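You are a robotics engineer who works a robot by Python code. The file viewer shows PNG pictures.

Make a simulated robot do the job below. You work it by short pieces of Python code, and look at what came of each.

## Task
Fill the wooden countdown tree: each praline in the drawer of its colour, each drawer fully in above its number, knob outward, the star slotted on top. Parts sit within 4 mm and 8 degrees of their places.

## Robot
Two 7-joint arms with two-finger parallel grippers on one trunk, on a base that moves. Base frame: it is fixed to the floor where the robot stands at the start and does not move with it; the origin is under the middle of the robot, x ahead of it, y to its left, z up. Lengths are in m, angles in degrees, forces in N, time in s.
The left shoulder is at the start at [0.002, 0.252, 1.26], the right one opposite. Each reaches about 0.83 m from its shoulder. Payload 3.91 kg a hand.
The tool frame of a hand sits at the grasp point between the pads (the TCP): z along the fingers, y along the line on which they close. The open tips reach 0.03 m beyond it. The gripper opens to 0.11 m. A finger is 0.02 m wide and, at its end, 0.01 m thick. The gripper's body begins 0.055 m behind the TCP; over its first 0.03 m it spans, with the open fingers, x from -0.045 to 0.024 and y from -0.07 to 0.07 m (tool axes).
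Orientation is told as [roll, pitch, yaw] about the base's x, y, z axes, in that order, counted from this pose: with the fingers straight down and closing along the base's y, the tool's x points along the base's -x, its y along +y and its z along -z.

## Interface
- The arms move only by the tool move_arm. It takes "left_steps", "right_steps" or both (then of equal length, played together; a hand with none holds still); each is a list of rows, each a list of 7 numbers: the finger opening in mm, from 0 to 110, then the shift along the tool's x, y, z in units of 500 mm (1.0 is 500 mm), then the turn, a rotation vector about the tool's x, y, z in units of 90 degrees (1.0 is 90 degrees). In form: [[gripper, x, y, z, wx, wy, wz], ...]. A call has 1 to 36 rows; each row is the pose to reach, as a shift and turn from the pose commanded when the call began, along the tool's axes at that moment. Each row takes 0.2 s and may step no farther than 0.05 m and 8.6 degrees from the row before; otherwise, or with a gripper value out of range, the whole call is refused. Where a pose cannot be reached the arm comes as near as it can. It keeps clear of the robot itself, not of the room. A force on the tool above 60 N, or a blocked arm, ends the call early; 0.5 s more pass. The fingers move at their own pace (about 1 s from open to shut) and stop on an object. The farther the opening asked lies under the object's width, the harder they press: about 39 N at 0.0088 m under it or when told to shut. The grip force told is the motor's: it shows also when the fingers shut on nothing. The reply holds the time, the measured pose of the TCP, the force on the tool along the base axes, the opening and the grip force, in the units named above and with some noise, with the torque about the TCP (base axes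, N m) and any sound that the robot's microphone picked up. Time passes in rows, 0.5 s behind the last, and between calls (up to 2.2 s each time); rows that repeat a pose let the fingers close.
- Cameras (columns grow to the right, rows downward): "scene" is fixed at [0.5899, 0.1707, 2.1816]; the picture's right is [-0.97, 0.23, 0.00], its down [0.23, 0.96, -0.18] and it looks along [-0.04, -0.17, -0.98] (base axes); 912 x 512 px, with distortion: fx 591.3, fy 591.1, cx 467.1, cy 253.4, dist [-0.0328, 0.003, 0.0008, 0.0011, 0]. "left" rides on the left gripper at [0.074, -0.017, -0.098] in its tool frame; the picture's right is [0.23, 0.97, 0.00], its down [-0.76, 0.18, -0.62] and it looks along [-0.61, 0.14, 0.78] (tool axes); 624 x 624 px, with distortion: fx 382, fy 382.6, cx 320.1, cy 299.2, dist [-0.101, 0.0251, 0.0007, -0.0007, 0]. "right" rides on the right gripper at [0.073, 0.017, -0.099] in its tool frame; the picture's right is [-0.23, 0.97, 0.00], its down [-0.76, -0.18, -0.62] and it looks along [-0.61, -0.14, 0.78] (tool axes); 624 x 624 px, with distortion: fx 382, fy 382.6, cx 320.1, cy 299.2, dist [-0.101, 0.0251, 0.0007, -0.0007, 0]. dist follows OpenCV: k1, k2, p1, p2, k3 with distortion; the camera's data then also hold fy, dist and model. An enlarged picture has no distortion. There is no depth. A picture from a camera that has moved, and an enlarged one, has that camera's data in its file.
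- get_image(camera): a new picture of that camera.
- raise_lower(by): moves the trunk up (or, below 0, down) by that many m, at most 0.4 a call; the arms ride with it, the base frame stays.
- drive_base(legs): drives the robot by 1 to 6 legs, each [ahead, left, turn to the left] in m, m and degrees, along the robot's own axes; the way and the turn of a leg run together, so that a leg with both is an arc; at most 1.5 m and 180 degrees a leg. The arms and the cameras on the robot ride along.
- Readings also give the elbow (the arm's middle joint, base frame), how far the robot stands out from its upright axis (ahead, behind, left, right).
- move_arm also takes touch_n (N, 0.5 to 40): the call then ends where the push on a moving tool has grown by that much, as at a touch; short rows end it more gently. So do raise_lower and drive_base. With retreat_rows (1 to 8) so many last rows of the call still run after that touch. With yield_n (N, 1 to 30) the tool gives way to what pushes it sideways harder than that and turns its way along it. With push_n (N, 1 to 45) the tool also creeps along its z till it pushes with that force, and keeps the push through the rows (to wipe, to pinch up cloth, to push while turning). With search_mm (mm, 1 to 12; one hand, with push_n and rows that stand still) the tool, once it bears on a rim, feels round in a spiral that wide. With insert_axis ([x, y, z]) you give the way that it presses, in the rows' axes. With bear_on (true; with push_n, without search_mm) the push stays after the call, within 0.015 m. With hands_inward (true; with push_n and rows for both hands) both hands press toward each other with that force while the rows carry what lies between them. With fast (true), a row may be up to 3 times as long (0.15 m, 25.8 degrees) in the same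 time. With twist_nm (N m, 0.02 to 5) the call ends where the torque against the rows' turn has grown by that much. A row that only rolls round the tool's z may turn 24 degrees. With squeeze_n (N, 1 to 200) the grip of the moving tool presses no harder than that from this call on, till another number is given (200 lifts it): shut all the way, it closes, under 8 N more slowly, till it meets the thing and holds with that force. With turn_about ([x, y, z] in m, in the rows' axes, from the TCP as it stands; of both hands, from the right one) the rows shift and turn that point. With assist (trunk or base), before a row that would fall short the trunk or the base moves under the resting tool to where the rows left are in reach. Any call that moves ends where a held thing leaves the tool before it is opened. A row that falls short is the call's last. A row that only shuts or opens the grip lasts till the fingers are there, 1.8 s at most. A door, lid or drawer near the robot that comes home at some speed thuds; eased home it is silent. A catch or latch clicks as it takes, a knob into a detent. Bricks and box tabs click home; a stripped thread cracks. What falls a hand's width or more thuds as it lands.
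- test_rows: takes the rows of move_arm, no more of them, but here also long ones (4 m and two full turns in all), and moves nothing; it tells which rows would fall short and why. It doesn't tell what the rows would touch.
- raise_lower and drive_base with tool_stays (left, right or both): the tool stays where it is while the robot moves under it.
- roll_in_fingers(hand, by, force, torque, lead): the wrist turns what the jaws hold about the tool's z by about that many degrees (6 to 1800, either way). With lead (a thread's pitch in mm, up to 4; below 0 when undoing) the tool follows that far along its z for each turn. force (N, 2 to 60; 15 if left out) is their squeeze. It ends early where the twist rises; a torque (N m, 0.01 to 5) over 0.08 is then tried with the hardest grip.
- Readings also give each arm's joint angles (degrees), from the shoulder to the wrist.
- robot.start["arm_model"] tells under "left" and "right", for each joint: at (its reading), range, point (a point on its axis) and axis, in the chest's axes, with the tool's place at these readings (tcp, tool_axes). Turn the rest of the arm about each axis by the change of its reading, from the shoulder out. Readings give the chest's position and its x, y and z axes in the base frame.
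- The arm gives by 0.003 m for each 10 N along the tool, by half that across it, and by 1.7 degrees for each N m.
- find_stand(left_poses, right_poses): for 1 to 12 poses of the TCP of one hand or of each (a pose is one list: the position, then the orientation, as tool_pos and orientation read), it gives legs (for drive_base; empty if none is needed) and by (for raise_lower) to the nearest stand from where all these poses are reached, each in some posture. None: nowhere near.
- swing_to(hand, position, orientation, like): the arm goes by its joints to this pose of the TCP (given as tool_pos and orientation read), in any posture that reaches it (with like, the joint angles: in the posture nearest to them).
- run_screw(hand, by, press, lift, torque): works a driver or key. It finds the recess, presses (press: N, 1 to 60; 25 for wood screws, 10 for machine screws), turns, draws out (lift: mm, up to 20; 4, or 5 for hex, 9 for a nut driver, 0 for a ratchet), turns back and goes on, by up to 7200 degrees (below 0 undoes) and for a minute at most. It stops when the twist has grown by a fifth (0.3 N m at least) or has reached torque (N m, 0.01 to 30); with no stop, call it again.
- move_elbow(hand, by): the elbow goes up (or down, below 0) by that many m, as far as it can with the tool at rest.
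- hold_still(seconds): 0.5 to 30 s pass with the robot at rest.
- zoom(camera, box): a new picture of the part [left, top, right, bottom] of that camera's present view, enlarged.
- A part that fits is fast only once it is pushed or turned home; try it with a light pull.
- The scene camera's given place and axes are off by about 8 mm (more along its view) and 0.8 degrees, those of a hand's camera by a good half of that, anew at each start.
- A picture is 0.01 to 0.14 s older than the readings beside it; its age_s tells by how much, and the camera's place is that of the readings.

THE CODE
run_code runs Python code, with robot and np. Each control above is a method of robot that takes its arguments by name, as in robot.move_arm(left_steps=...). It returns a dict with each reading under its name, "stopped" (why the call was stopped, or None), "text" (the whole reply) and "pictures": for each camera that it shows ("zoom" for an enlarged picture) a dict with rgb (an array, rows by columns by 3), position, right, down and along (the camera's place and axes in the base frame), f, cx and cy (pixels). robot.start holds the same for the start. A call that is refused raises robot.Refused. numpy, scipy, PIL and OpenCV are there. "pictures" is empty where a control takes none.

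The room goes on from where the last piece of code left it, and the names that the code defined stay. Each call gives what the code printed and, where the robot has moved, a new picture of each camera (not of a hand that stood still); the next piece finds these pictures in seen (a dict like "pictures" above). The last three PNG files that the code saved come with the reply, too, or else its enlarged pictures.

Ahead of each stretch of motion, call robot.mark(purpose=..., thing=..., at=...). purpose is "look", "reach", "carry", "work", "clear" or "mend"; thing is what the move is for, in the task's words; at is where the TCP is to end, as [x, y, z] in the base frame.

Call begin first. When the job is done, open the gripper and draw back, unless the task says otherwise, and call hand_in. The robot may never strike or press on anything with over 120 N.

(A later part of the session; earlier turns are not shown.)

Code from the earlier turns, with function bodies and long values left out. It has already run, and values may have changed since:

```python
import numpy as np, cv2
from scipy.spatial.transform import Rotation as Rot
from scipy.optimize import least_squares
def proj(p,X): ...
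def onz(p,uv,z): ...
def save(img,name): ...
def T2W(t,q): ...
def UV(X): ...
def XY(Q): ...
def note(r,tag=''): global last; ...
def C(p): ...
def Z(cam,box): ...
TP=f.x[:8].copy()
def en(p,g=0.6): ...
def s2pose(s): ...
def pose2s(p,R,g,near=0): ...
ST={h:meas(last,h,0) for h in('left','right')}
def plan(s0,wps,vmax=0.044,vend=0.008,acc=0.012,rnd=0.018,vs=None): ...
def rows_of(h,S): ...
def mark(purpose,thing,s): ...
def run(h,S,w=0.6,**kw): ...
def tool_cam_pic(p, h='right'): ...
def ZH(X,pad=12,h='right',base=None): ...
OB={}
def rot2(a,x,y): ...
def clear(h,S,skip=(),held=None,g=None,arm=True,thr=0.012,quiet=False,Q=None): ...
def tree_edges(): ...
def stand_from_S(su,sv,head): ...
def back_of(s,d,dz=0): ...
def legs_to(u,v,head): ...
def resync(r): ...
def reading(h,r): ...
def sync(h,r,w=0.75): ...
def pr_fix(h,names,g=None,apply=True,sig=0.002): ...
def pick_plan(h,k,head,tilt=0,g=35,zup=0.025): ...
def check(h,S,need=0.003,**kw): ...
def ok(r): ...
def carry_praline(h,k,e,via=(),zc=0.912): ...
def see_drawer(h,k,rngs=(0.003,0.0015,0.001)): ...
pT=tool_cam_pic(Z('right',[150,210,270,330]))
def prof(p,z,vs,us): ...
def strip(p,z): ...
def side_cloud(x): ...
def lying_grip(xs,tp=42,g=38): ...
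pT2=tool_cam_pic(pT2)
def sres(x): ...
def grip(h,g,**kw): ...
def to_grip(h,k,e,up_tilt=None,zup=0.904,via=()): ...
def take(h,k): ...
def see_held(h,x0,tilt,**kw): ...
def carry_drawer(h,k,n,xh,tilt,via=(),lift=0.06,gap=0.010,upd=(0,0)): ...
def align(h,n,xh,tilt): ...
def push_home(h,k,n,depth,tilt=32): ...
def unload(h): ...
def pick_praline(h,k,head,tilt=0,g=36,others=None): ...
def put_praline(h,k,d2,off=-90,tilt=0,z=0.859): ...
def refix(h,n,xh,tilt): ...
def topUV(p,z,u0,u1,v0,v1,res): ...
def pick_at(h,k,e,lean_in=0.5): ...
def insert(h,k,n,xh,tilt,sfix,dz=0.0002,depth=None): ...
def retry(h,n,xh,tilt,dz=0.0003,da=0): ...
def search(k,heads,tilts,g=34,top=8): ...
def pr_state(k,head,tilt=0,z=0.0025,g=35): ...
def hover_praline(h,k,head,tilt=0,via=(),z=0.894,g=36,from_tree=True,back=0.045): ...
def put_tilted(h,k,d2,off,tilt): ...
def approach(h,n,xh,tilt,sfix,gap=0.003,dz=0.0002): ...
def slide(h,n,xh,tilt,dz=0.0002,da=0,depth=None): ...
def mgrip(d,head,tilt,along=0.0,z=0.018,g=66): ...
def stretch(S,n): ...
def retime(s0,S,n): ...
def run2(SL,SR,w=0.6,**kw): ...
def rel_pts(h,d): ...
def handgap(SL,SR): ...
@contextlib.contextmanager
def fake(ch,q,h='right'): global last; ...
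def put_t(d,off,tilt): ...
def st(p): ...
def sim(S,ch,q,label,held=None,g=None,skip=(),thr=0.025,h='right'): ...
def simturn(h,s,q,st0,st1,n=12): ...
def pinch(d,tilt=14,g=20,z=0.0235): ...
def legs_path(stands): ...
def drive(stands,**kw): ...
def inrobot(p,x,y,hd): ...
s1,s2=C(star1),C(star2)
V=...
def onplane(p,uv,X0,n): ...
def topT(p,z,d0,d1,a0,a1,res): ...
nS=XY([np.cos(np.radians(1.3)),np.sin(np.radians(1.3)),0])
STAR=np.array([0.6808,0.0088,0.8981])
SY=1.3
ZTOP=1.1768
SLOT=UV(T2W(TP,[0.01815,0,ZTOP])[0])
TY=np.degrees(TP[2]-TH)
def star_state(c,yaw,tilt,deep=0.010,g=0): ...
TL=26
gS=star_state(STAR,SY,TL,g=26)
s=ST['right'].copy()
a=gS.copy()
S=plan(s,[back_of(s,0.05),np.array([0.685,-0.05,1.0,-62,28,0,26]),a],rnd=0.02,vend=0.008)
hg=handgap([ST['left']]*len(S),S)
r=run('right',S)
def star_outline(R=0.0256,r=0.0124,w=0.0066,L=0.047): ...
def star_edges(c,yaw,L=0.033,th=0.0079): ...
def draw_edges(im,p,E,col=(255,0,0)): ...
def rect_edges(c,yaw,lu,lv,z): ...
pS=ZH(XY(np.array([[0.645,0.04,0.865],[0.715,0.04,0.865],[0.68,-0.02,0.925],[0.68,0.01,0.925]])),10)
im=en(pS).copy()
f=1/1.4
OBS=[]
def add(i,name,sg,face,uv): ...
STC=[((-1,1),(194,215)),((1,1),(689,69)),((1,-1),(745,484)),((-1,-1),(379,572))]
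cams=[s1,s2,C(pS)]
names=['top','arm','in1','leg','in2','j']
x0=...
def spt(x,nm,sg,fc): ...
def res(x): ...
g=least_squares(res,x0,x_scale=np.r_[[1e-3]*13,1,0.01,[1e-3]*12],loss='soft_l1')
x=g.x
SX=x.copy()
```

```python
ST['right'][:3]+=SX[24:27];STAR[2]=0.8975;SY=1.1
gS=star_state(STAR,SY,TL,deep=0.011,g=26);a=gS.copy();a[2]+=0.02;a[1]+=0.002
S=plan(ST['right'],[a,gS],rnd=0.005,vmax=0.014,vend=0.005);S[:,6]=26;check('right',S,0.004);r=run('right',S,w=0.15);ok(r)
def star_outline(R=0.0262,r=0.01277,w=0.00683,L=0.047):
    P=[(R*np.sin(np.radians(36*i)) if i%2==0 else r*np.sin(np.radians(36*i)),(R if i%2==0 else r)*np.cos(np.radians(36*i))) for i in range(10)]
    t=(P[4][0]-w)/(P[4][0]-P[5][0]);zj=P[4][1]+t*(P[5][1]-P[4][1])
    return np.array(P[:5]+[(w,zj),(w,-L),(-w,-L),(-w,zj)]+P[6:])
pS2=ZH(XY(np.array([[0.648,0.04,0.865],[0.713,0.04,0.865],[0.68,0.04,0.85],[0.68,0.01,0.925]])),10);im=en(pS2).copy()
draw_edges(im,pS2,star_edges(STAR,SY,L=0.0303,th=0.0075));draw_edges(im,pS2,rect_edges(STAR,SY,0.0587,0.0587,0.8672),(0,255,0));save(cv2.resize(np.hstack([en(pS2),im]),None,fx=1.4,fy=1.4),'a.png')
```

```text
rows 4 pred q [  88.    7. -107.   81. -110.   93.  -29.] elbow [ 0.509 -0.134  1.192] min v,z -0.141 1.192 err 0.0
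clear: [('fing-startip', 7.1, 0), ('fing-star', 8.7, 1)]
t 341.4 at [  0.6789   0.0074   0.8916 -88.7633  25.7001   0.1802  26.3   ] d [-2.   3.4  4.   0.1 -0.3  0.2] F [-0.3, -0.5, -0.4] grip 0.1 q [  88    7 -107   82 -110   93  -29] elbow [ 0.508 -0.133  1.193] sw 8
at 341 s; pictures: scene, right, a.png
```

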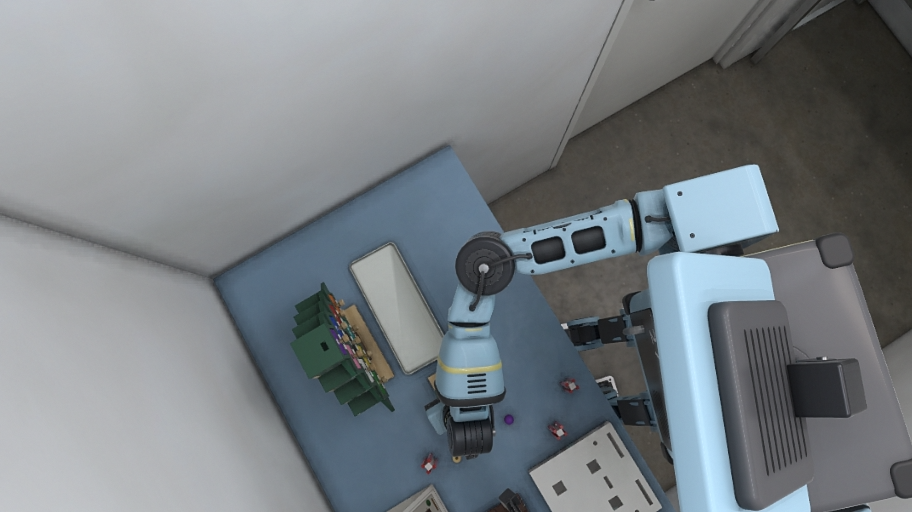

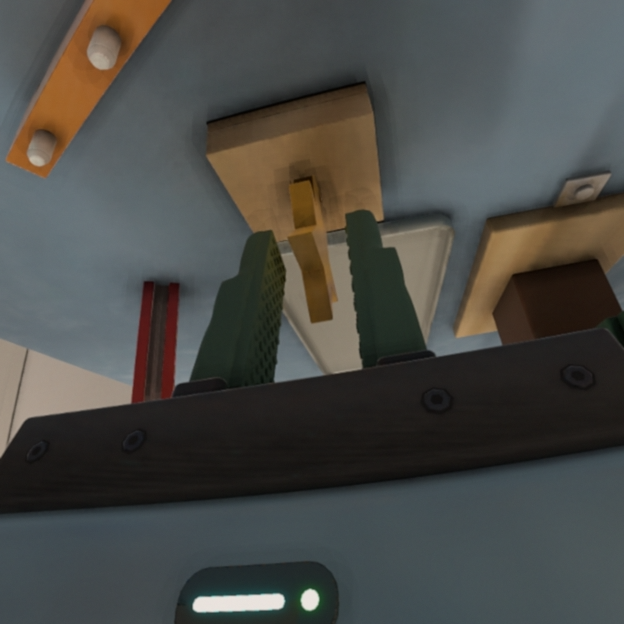

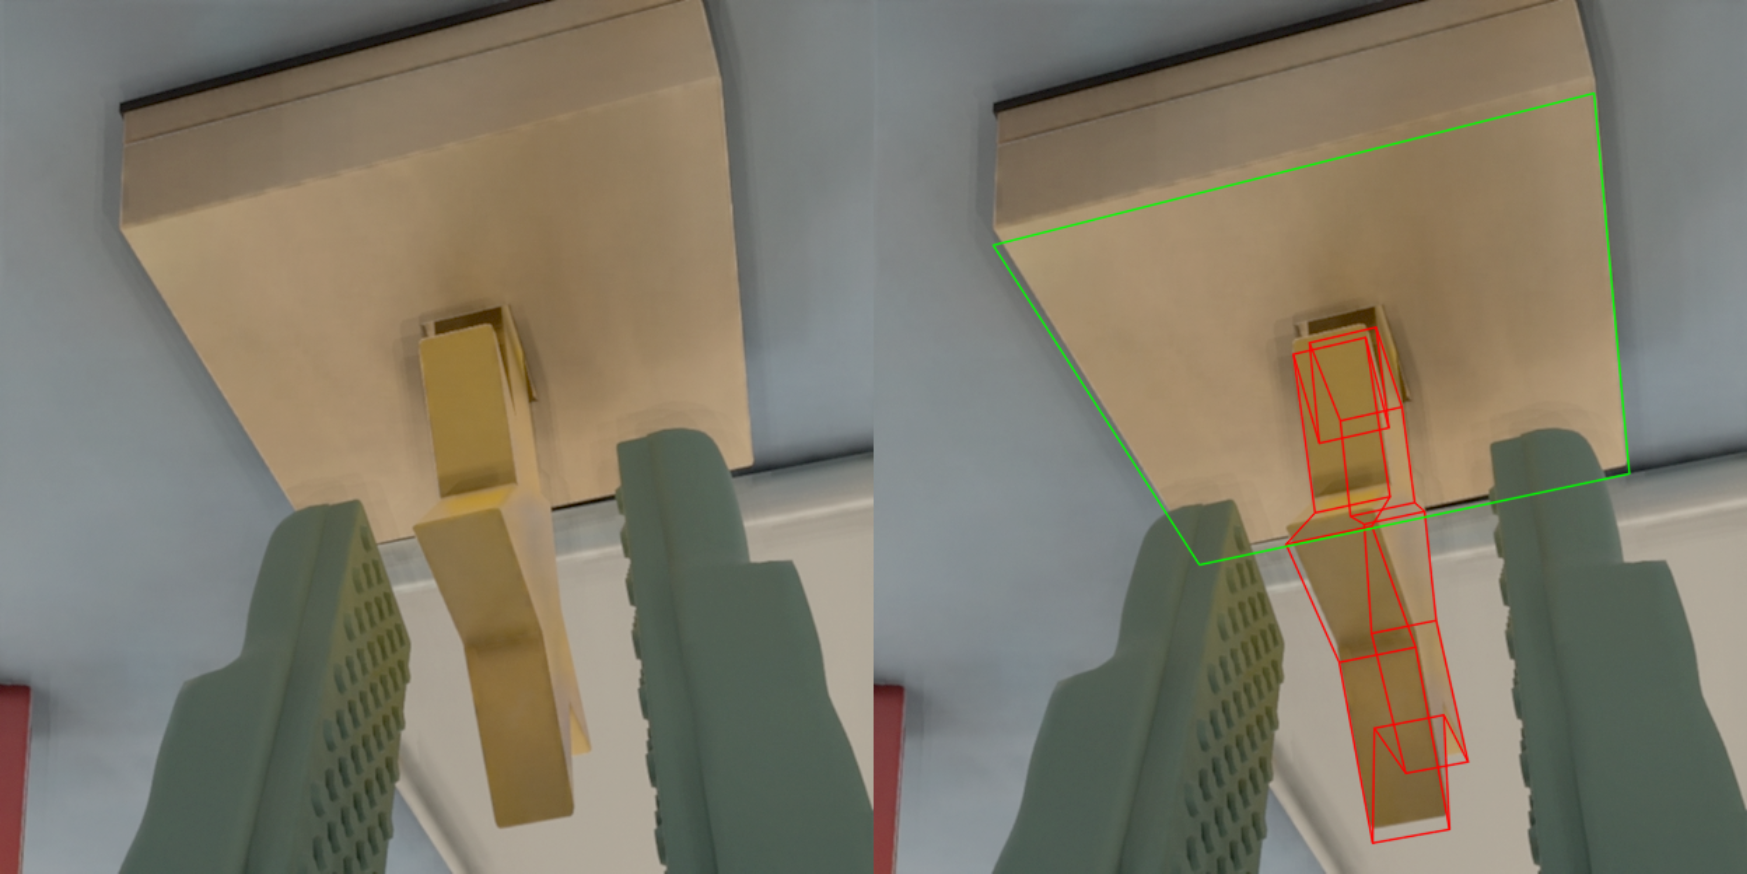

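```python
r=grip('right',0,squeeze_n=30);ok(r);print(r['right_grip_width'])
BOX=[190,70,450,330]
pG=tool_cam_pic(Z('right',BOX));sG=ST['right'].copy();pG2=tool_cam_pic(Z('right',[245,160,385,340]))
save(cv2.resize(np.hstack([en(pG),en(pG2)]),None,fx=1.4,fy=1.4),'a.png')
```

```text
t 342.3 at [  0.6787   0.0076   0.8919 -88.7617  26.2001   0.1795   7.7   ] d [-1.9  3.2  3.9  0.1  0.2  0.2] F [0.1, -0.5, 0.0] grip 31.7 q [  88    7 -107   82 -110   93  -29] elbow [ 0.51  -0.131  1.194] sw 8 {'left_mean force': [0.01, 0.05, 0.25], 'right_mean force': [0.21, -0.09, 0.13]}
0.0077
at 342 s; pictures: scene, right, a.png
```

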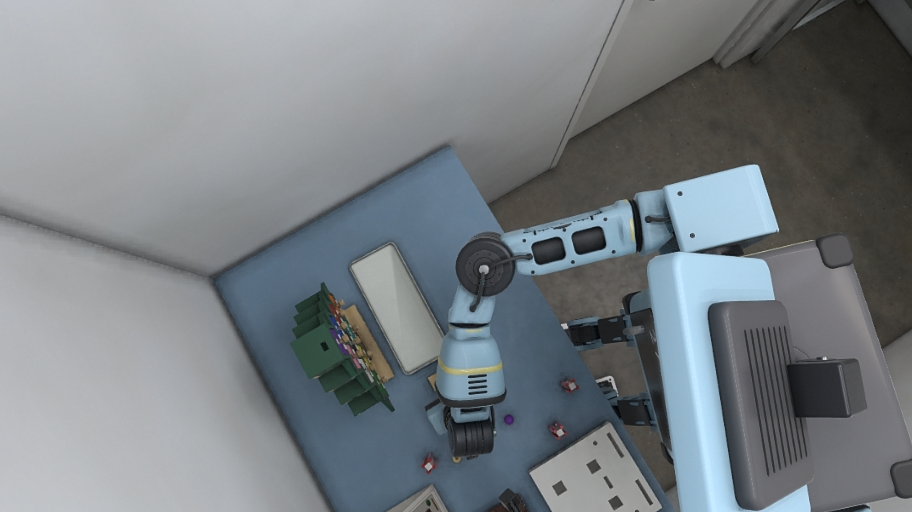

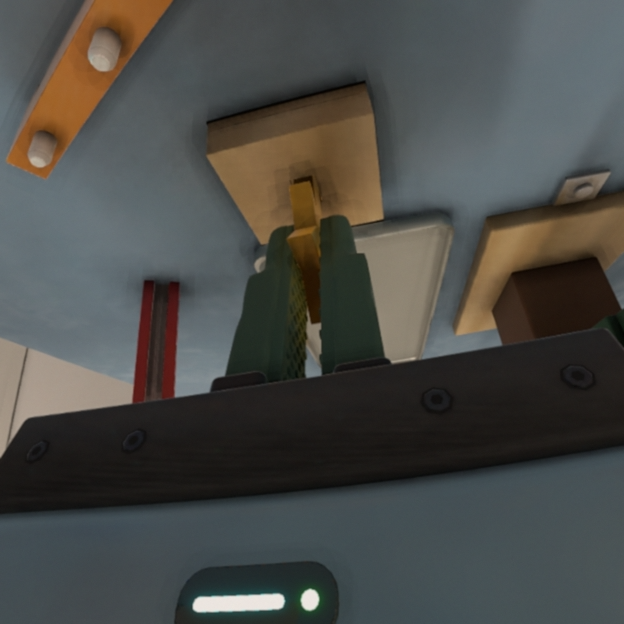

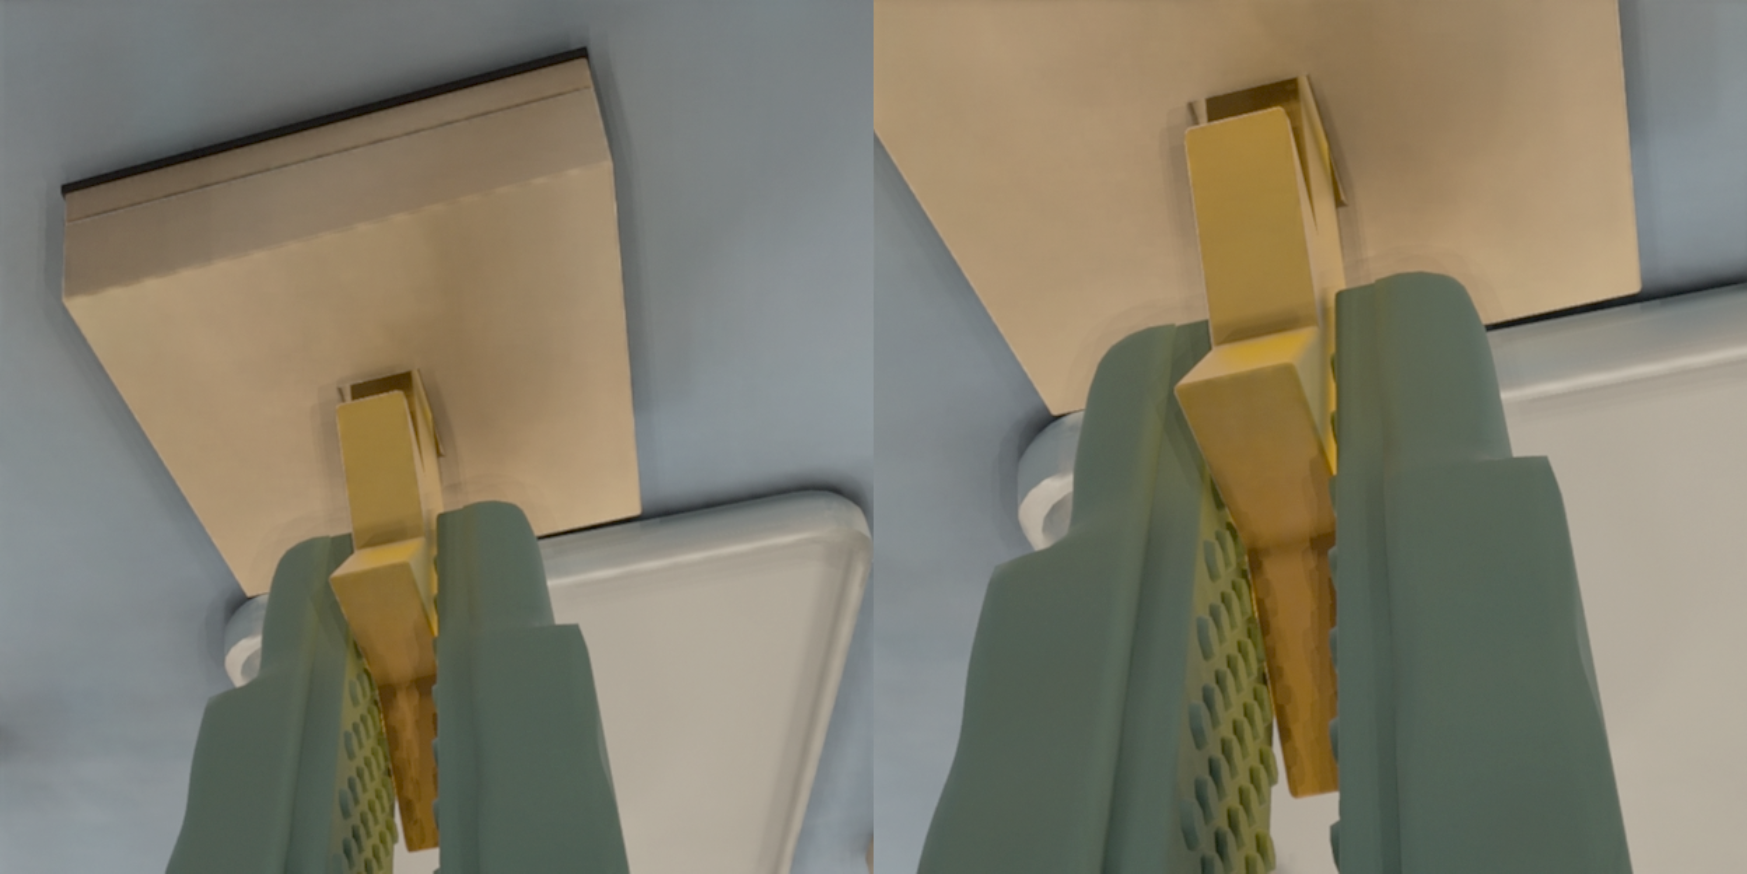

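```python
def pose_from_pts(h,obs,s,sig=(0.003,0.003),px=0.7):
    # obs: (picture, world point, pixel); returns corrected hand state
    P,R=s2pose(s)
    def cam(p,x):
        c=dict(C(p));Rn=Rot.from_rotvec(x[3:]).as_matrix();c['position']=P+x[:3]+Rn@(np.array(c['position'])-P)
        for k in('right','down','along'):c[k]=Rn@np.array(c[k])
        return c
    def res(x):return np.r_[np.concatenate([(proj(cam(p,x),X)[0]-uv)/px for p,X,uv in obs]),x[:3]/sig[0],x[3:]/sig[1]]
    g=least_squares(res,np.zeros(6),x_scale=0.001);x=g.x
    print('fix mm',(UV(x[:3])*1000).round(2),'deg',np.degrees(UV(x[3:])).round(2),'res px',(g.fun[:-6]*px).round(1))
    return pose2s(P+x[:3],Rot.from_rotvec(x[3:]).as_matrix()@R,s[6],s[3]),[cam(o[0],x) for o in obs]
ZS=0.8672;SY=1.3
obs=[(pG,XY(np.r_[STAR[:2]+rot2(SY,sa*0.02935,sb*0.02935),ZS]),np.array(uv)/1.4) for (sa,sb),uv in(((-1,1),(63,299)),((1,1),(611,160)),((1,-1),(640,514)),((-1,-1),(248,596)))]
obs.append((pG2,obs[2][1],np.array([1641-874,291])/1.4));obs.append((pG2,obs[3][1],np.array([1053-874,415])/1.4))
sF,cs_=pose_from_pts('right',obs,sG);print(sF.round(4),reading('right',last).round(4))
for q in((314,103),(435,75),(472,205)):print('stand slot corner',((UV(onz(cs_[-1],np.array(q)/1.4,ZS))-STAR)[:2]*1000).round(2))
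for nm,q,fc in(('leg-',(311,130),-1),('leg+',(411,108),1),('arm-',(301,387),-1),('arm+',(422,361),1),('top-',(417,797),-1)):
    print(nm,((UV(onplane(cs_[-1],np.array(q)/1.4,XY(STAR+[fc*0.0037,0,0]),nS))-STAR)*1000).round(2))
```

```text
fix mm [ 0.07 -0.84  1.45] deg [ 0.12 -0.04  0.46] res px [-0.8 -0.2 -0.5  0.7  0.6 -0.5  0.1  0.1  0.1 -0.1  0.6 -0.1]
[  0.6806   0.0041   0.8898 -88.399   25.8822   0.0888   0.    ] [  0.6792   0.0069   0.8917 -88.8025  26.2018   0.1764   7.7   ]
stand slot corner [-5.16  7.62]
stand slot corner [4.76 7.83]
stand slot corner [ 4.92 -8.14]
leg- [ -4.06  15.71 -19.95]
leg+ [  3.36  14.84 -20.83]
arm- [-4.28 25.47  9.45]
arm+ [ 3.16 23.88  8.13]
top- [-3.72  1.09 27.47]
at 342 s; pictures: none, as the robot has not moved
```

```python
ST['right']=sF.copy();ST['right'][6]=0;s=ST['right'].copy()
REL=np.array([0.0047,0.0226]);TLS=sF[4]
def slot_state(dz,du=0,dv=0):
    hd=TY-90;return np.r_[SLOT[:2]+rot2(hd,REL[0],0)+[du,dv],ZTOP+REL[1]+dz,hd,TLS,0,0]
P,R=s2pose(s);O=star_outline(L=0.0455);O=np.vstack([np.linspace(O[i],O[(i+1)%len(O)],5) for i in range(len(O))])
SP=(XY(np.vstack([np.c_[np.full(len(O),STAR[0]+d_),STAR[1]+O[:,0],STAR[2]+0.0008+O[:,1]] for d_ in(-0.004,0.004)]))-P)@R
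for k in('star','startip'):OB.pop(k,None)
up=s.copy();up[2]+=0.036;hv=slot_state(0.014+0.009);m=hv.copy();m[0]-=0.05;m[2]+=0.003;m[1]+=0.015
v1=np.array([0.70,-0.06,1.04,-88.7,TLS,0,0])
S=plan(s,[up,v1,m,hv],rnd=0.016,vend=0.006,acc=0.01,vs=[0.008,0.044,0.044,0.025]);S[:,6]=0
print(S[:7,:3].round(4));hg=handgap([ST['left']]*len(S),S);print(hg)
mm=clear('right',S[3:],held=SP,g=7.7,thr=0.025,skip=('table',));t=robot.test_rows(right_steps=rows_of('right',np.vstack([S,plan(hv,[slot_state(0)],vmax=0.006)])))['text'];print(t)
assert hg.min()>40 and mm>0.005 and 'every row' in t
mark('carry','star',slot_state(0));r=run('right',S);ok(r);print(r['right_grip_width'])
pT=tool_cam_pic(Z('right',BOX));pT2=tool_cam_pic(Z('right',[245,120,385,300]))
im=en(pT).copy();im2=en(pT2).copy();TOPC=UV(T2W(TP,[0.0007+0.03225,0,ZTOP])[0])
for i_,p_ in((im,pT),(im2,pT2)):
    draw_edges(i_,p_,rect_edges(TOPC,TY,0.0645,0.0667,ZTOP),(255,0,0));draw_edges(i_,p_,rect_edges(SLOT,TY,0.0093,0.0152,ZTOP),(255,0,0))
save(cv2.resize(np.hstack([im,im2]),None,fx=1.4,fy=1.4),'a.png');save(cv2.resize(np.hstack([en(pT),en(pT2)]),None,fx=1.4,fy=1.4),'b.png')
```

```text
[[ 0.6806  0.0041  0.8977]
 [ 0.6806  0.0041  0.9056]
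 [ 0.6806  0.004   0.9135]
 [ 0.6808  0.0034  0.9214]
 [ 0.6815  0.001   0.9301]
 [ 0.6839 -0.007   0.9455]
 [ 0.6879 -0.0202  0.9691]]
[ 39.  37.  36.  37.  42.  56.  78.  93. 101. 122. 152. 184. 200. 217. 234. 248. 256.]
rows 14 pred q [ 115.    2.  -98.   33. -101.  106.  -83.] elbow [ 0.511 -0.101  1.355] min v,z -0.192 1.212 err 0.0
clear: [('held-row3', 8.9, 13), ('held-stand', 18.9, 0), ('held-wing33', 24.8, 13)]
every row is in reach
Traceback (most recent call last):
  File "code186", line 13, in <module>
    assert hg.min()>40 and mm>0.005 and 'every row' in t
           ^^^^^^^^^^^^^^^^^^^^^^^^^^^^^^^^^^^^^^^^^^^^^
AssertionError
at 342 s; pictures: scene
```

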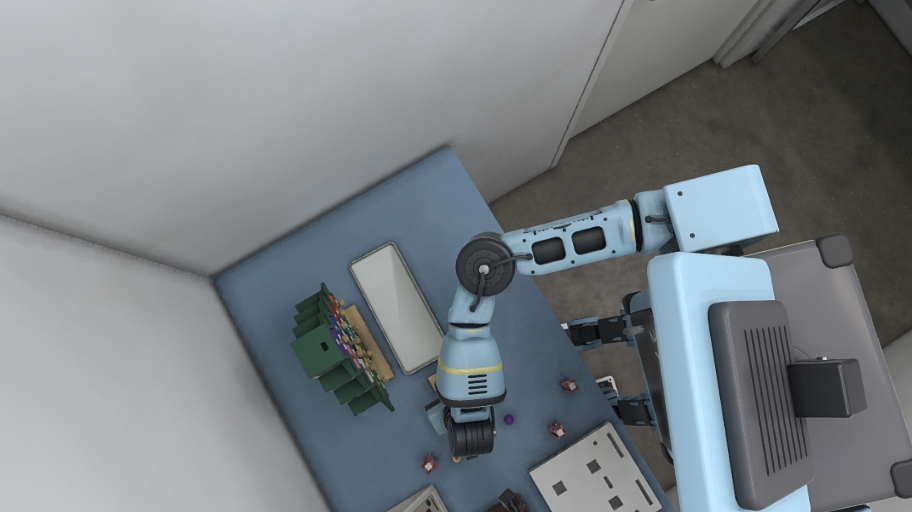

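```python
mark('carry','star',slot_state(0));r=run('right',S);ok(r);print(r['right_grip_width'])
pT=tool_cam_pic(Z('right',BOX));pT2=tool_cam_pic(Z('right',[245,120,385,300]))
im=en(pT).copy();im2=en(pT2).copy();TOPC=UV(T2W(TP,[0.0007+0.03225,0,ZTOP])[0])
for i_,p_ in((im,pT),(im2,pT2)):
    draw_edges(i_,p_,rect_edges(TOPC,TY,0.0645,0.0667,ZTOP),(255,0,0));draw_edges(i_,p_,rect_edges(SLOT,TY,0.0093,0.0152,ZTOP),(255,0,0))
save(cv2.resize(np.hstack([im,im2]),None,fx=1.4,fy=1.4),'a.png');save(cv2.resize(np.hstack([en(pT),en(pT2)]),None,fx=1.4,fy=1.4),'b.png')
```

```text
t 346.1 at [  0.8062  -0.1483   1.2238 -89.7937  25.9     -0.09     7.4   ] d [-4.1  3.2  1.4 -0.7  0.  -0.1] F [0.6, 0.0, -0.6] grip 32.0 q [ 118    2 -107   35  -91  103  -80] elbow [ 0.509 -0.104  1.366] sw 21 
0.0074
at 346 s; pictures: scene, right, a.png, b.png
```

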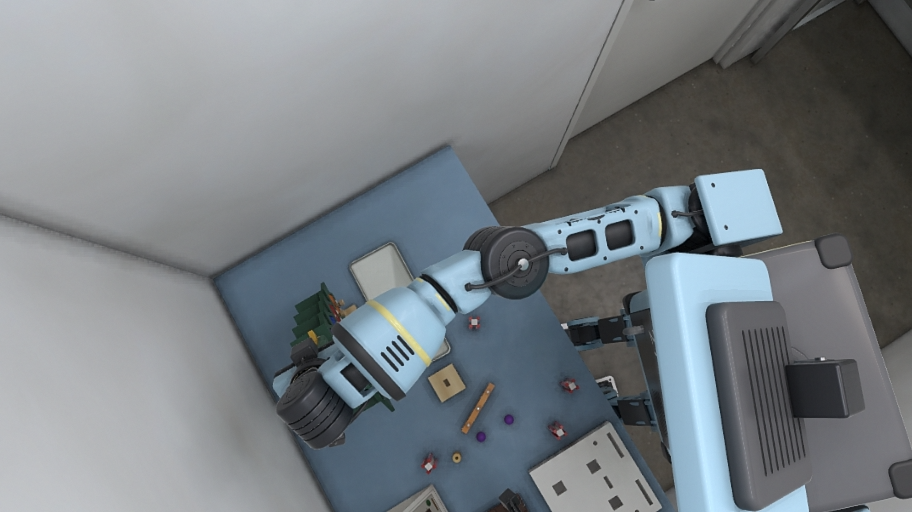

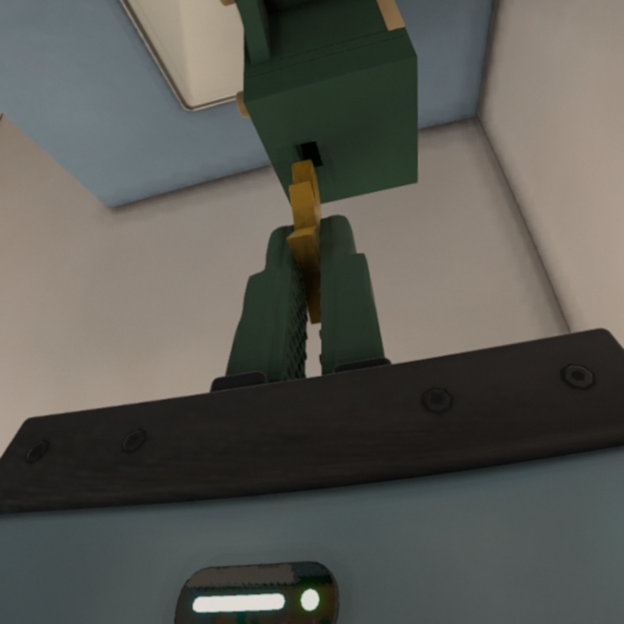

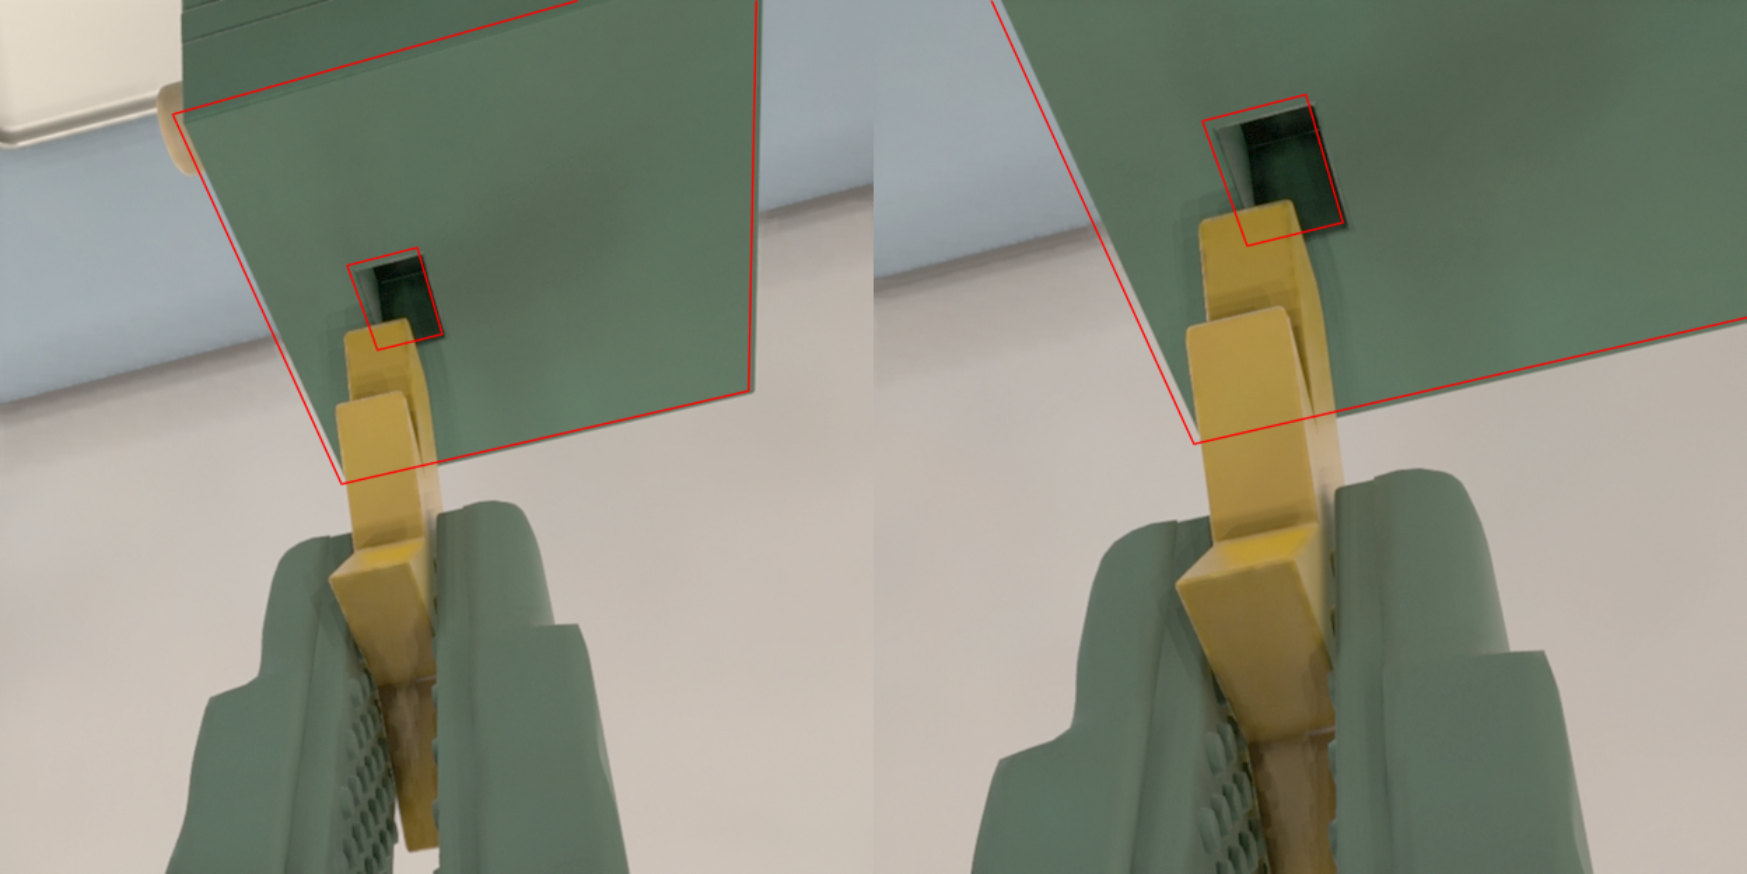

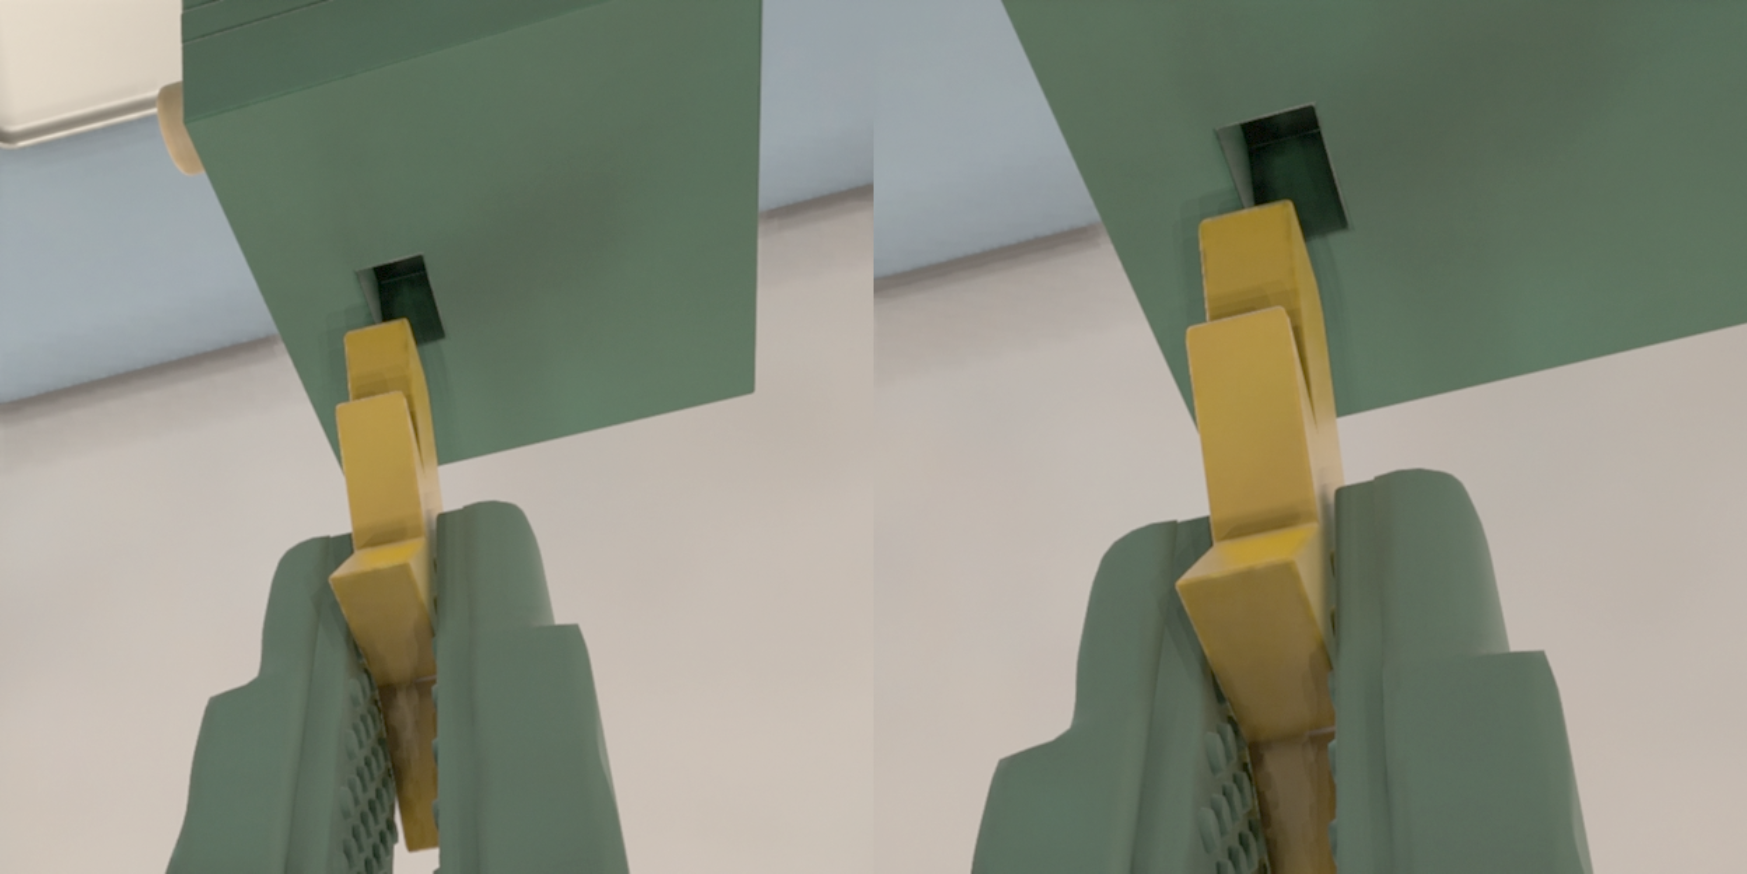

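```python
from scipy.ndimage import map_coordinates,gaussian_filter
def find_edge(p,c,A,B,ts,rp,sig=1.0):
    X=A+np.outer(ts,B-A);uv=proj(c,X);d=uv[-1]-uv[0];n=np.array([-d[1],d[0]])/np.linalg.norm(d)
    I=np.dstack([gaussian_filter((p['rgb'][...,k]/255.)**0.8,sig) for k in range(3)]);o=np.arange(-rp,rp+0.01,0.25);out=[]
    for q in uv:
        if q.min()<rp+2 or q.max()>I.shape[0]-rp-3:continue
        L=q+np.outer(o,n);pr=np.stack([map_coordinates(I[...,k],[L[:,1],L[:,0]],order=1) for k in range(3)],1);g=np.linalg.norm(pr[4:]-pr[:-4],axis=1);i=g.argmax()
        w=np.clip(g[max(0,i-5):i+6]-0.6*g[i],0,None);out.append(q+n*(o[2:-2][max(0,i-5):i+6]@w/w.sum()))
    return np.array(out)
def top_fix(s,slot=True,show=True):
    p=tool_cam_pic(Z('right',[225,35,445,255]));P,R=s2pose(s)
    def cam(x):
        c=dict(C(p));Rn=Rot.from_rotvec(x[3:6]).as_matrix();c['position']=P+x[:3]+Rn@(np.array(c['position'])-P)
        for k in('right','down','along'):c[k]=Rn@np.array(c[k])
        return c
    W=lambda d,a:T2W(TP,[d,a,ZTOP])[0];h_=0.03335
    def E(x):
        b=0.0652+x[6];return [(W(.0007,h_),W(.0007,-h_),np.linspace(.25,.7,12)),(W(.0007,-h_),W(b,-h_),np.linspace(.35,.95,14)),(W(b,-h_),W(b,h_),np.linspace(.05,.95,14)),(W(.0007,h_),W(b,h_),np.linspace(.08,.9,14))]
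    x=np.zeros(7)
    for rp in(14,5,3):
        Q=[find_edge(p,cam(x),A,B,ts,rp) for A,B,ts in E(x)]
        def res(x):
            out=[];c=cam(x)
            for (A,B,ts),q in zip(E(x),Q):
                if len(q):u=proj(c,np.array([A,B]));d=u[1]-u[0];out.append((q-u[0])@np.array([-d[1],d[0]])/np.linalg.norm(d)/0.6)
            v=np.concatenate(out);return np.r_[np.sign(v)*np.sqrt(np.log1p(v**2)),x[:3]/0.003,x[3:6]/0.004,x[6]/0.0003]
        g=least_squares(res,x,x_scale=0.001);x=g.x
    sd=np.sqrt(np.diag(np.linalg.inv(g.jac.T@g.jac)));print('top fix mm',(UV(x[:3])*1000).round(2),'deg',np.degrees(UV(x[3:6])).round(2),'depth',round(x[6]*1000,2),'sd',(sd[:3]*1000).round(2),'med',np.median(np.abs(g.fun[:-7])).round(2))
    sf=pose2s(P+x[:3],Rot.from_rotvec(x[3:6]).as_matrix()@R,0,s[3]);print('rel to seated',np.r_[(sf-slot_state(0))[:3]*1000,(sf-slot_state(0))[3:6]].round(2),'vs reading',((sf-reading('right',last))[:3]*1000).round(1))
    im=cv2.resize(en(p),None,fx=1,fy=1);c=cam(x)
    for q in np.vstack([q for q in Q if len(q)]):cv2.circle(im,tuple(np.round(q).astype(int).tolist()),1,(255,0,255),-1)
    for A,B in rect_edges(SLOT,TY,0.0093,0.0152,ZTOP):u=proj(c,np.array([A,B]));cv2.polylines(im,[np.round(u*16).astype(np.int32)],False,(255,0,0),1,cv2.LINE_AA,4)
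    save(cv2.resize(im,None,fx=1.6,fy=1.6),'a.png');return sf,x
sf,x=top_fix(ST['right'])
P,R=s2pose(ST['right'])
def camx(p,x):
    c=dict(C(p));Rn=Rot.from_rotvec(x[3:6]).as_matrix();c['position']=P+x[:3]+Rn@(np.array(c['position'])-P)
    for k in('right','down','along'):c[k]=Rn@np.array(c[k])
    return c
c2=camx(pT2,x)
for q in((340,129),(440,104),(475,228)):print('slot corner',((UV(onz(c2,np.array(q)/1.4,ZTOP))-SLOT)[:2]*1000).round(2))
for nm,q,fc in(('peg-',(325,220),-1),('peg+',(418,199),1)):
    X=UV(onplane(c2,np.array(q)/1.4,XY(np.r_[sf[:2],1.19]+np.array([0,0.0047+0.0068,0])),XY([0,1,0])));print(nm,((X-sf[:3])*1000).round(2))
```

```text
top fix mm [-1.15  1.54  0.15] deg [-0.08 -0.29 -0.28] depth 0.07 sd [0.18 0.17 0.37] med 0.17
rel to seated [-3.32  3.55 22.39 -0.69  0.08  0.24] vs reading [ 0.4  0.  -1. ]
slot corner [-4.86  7.65]
slot corner [4.16 7.67]
slot corner [ 4.31 -7.26]
peg- [ -3.25  11.5  -32.02]
peg+ [  4.72  11.5  -31.85]
at 346 s; pictures: a.png
```

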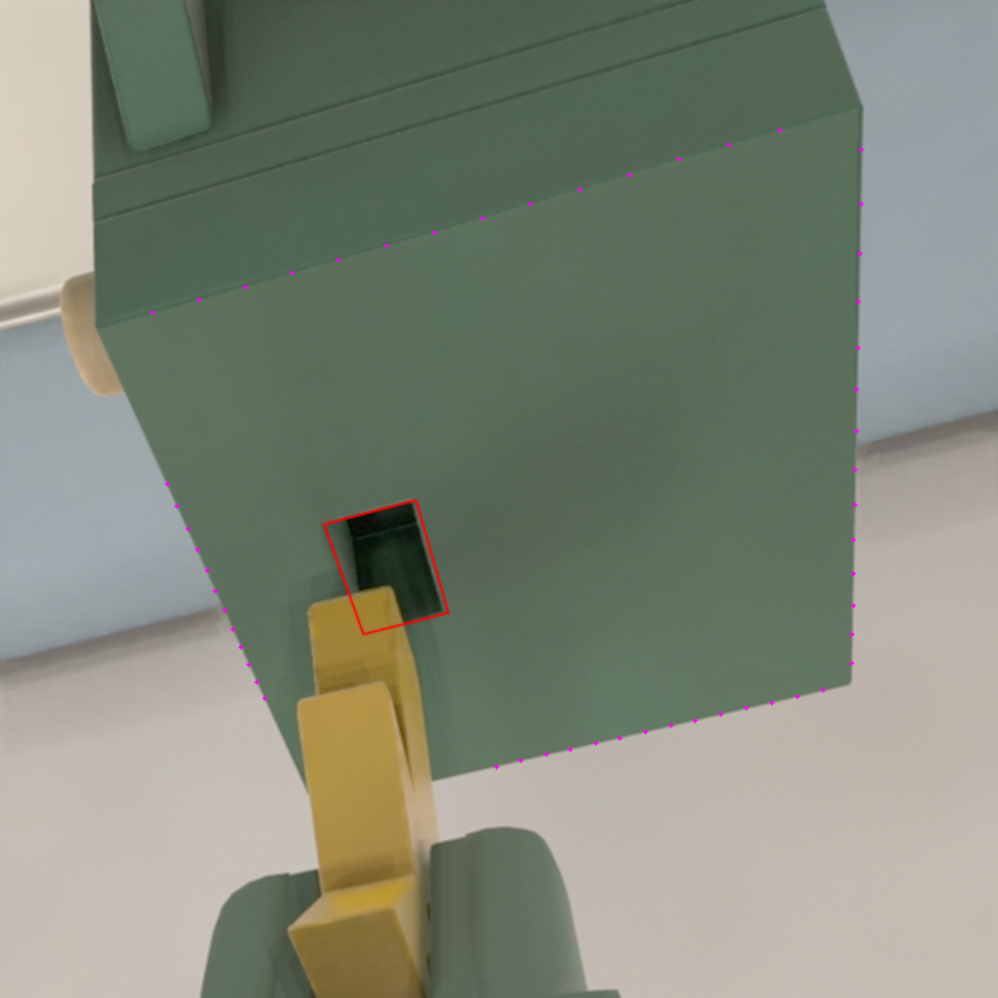

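```python
def tgt(dz,du=0,dv=0):
    e=slot_state(dz,-0.0009+du,0.0002+dv);e[5]=0.2;return e
ST['right']=sf.copy();S=plan(ST['right'],[tgt(0.0135)],vmax=0.006,vend=0.004);S[:,6]=0
r=run('right',S,w=0);ok(r)
sf,x=top_fix(ST['right']);print('rel to target',((sf-tgt(0))[:3]*1000).round(2))
pT2=tool_cam_pic(Z('right',[265,125,355,215]));save(cv2.resize(en(pT2),None,fx=1.4,fy=1.4),'b.png')
```

```text
t 346.9 at [  0.8087  -0.153    1.2142 -88.9062  26.       0.0899   7.4   ] d [-0.8 -1.7  1.3  0.2  0.1 -0.1] F [-0.1, -0.3, 0.2] grip 31.7 q [ 118    3 -107   36  -92  102  -80] elbow [ 0.51  -0.107  1.362] sw 21 
top fix mm [-0.41 -0.71  0.37] deg [-0.15 -0.23  0.14] depth 0.08 sd [0.16 0.16 0.34] med 0.29
rel to seated [-1.17 -0.57 13.9   0.14  0.15  0.42] vs reading [ 0.3  0.7 -0.5]
rel to target [-0.27 -0.77 13.9 ]
at 347 s; pictures: scene, right, a.png, b.png
```

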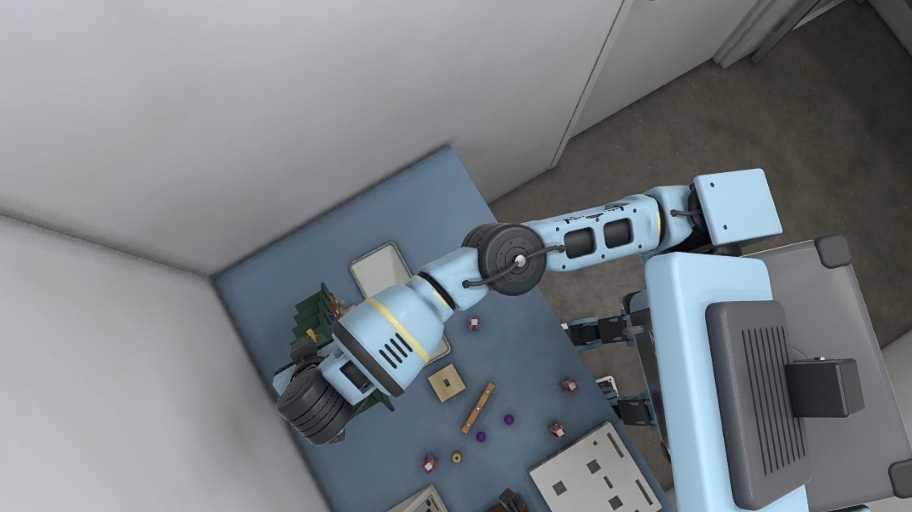

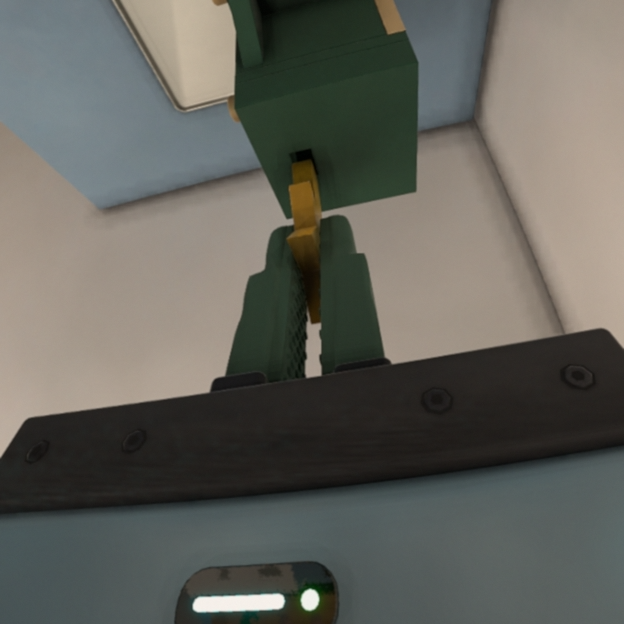

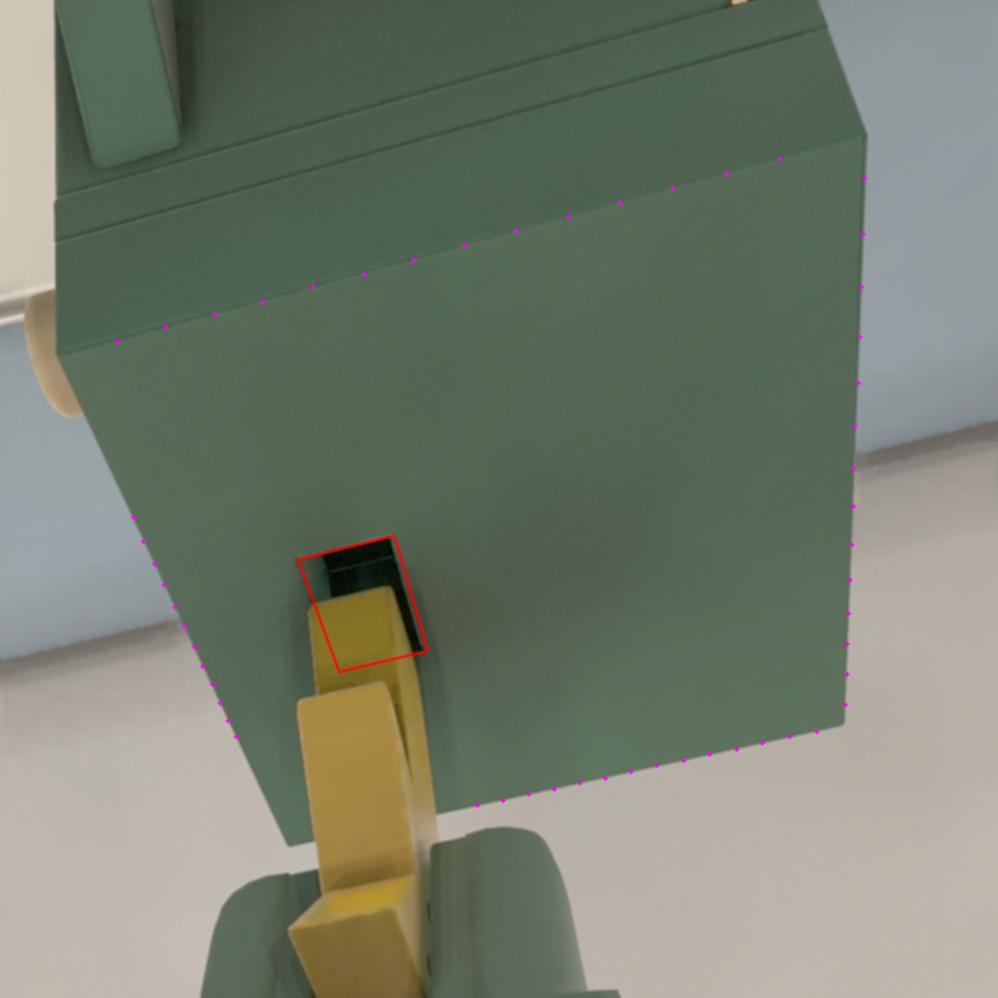

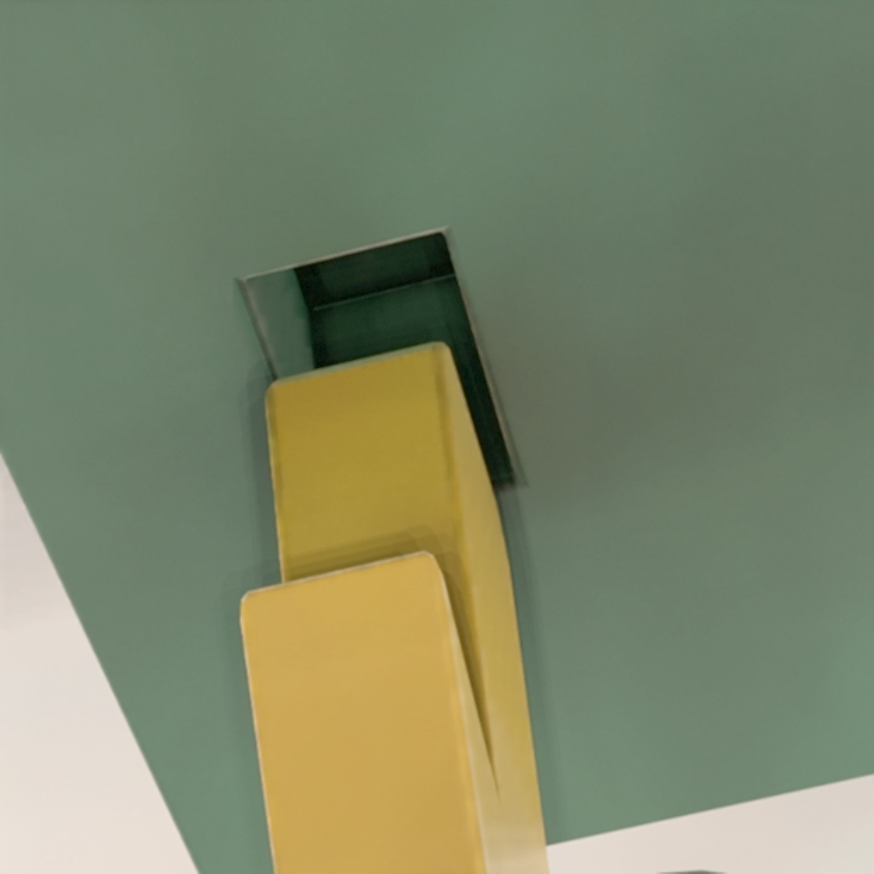

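```python
ST['right']=sf.copy();e0=tgt(0.0118,dv=-0.00025,du=-0.0001);e0[5]=sf[5]-0.1
S=np.array([e0+[0,0,-0.003*i,0,0,0,0] for i in range(7)])
r=note(robot.move_arm(right_steps=rows_of('right',S),touch_n=6),'right');print(r['text'][r['text'].find('right_tool_pos'):])
ST['right']=S[-1].copy();sync('right',r,1.0)
sf,x=top_fix(ST['right']);print('rel to target',((sf-tgt(0))[:3]*1000).round(2))
pT2=tool_cam_pic(Z('right',[255,135,365,245]));save(cv2.resize(en(pT2),None,fx=1.4,fy=1.4),'b.png')
```

```text
right_tool_pos: [0.8145, 0.1027, 1.2421]
right_orientation: [0.1, -26.1, -72.1]
right_ft_force: [-0.1, 0.3, -0.2]
right_ft_torque: [-0.02, -0.01, 0.02]
right_grip_width: 0.0074
right_grasp_force: 31.8
right_joint angles: [117.6, 2.9, -107.0, 36.6, -91.5, 102.2, -80.3]
right_elbow: [0.5189, 0.0449, 1.3624]
right joints allow a turn about the tool's z of: [250.0, -90.0]
trunk travel left (down, up): [-0.511, 0.003]
robot x, y, heading: [0.1933, 0.2878, -0.4]
stands out: [0.672, 0.28, 0.53, 0.317]
chest position: [0.1804, 0.2856, 1.2592]
chest axes: [[0.9909, -0.0031, -0.1346], [0.0031, 1.0, 0.0], [0.1346, -0.0005, 0.9909]]
stopped in row 3 (right hand): the force on the tool changed by as much as was asked; the commanded pose now lies on the row's line, as far along as the tool got
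top fix mm [-0.28  0.12  0.19] deg [-0.1  -0.2   0.07] depth 0.04 sd [0.16 0.17 0.34] med 0.23
rel to seated [-1.08  0.5  13.06  0.17  0.23  0.37] vs reading [-0.2 -0.  -1.5]
rel to target [-0.18  0.3  13.06]
at 348 s; pictures: scene, a.png, b.png
```

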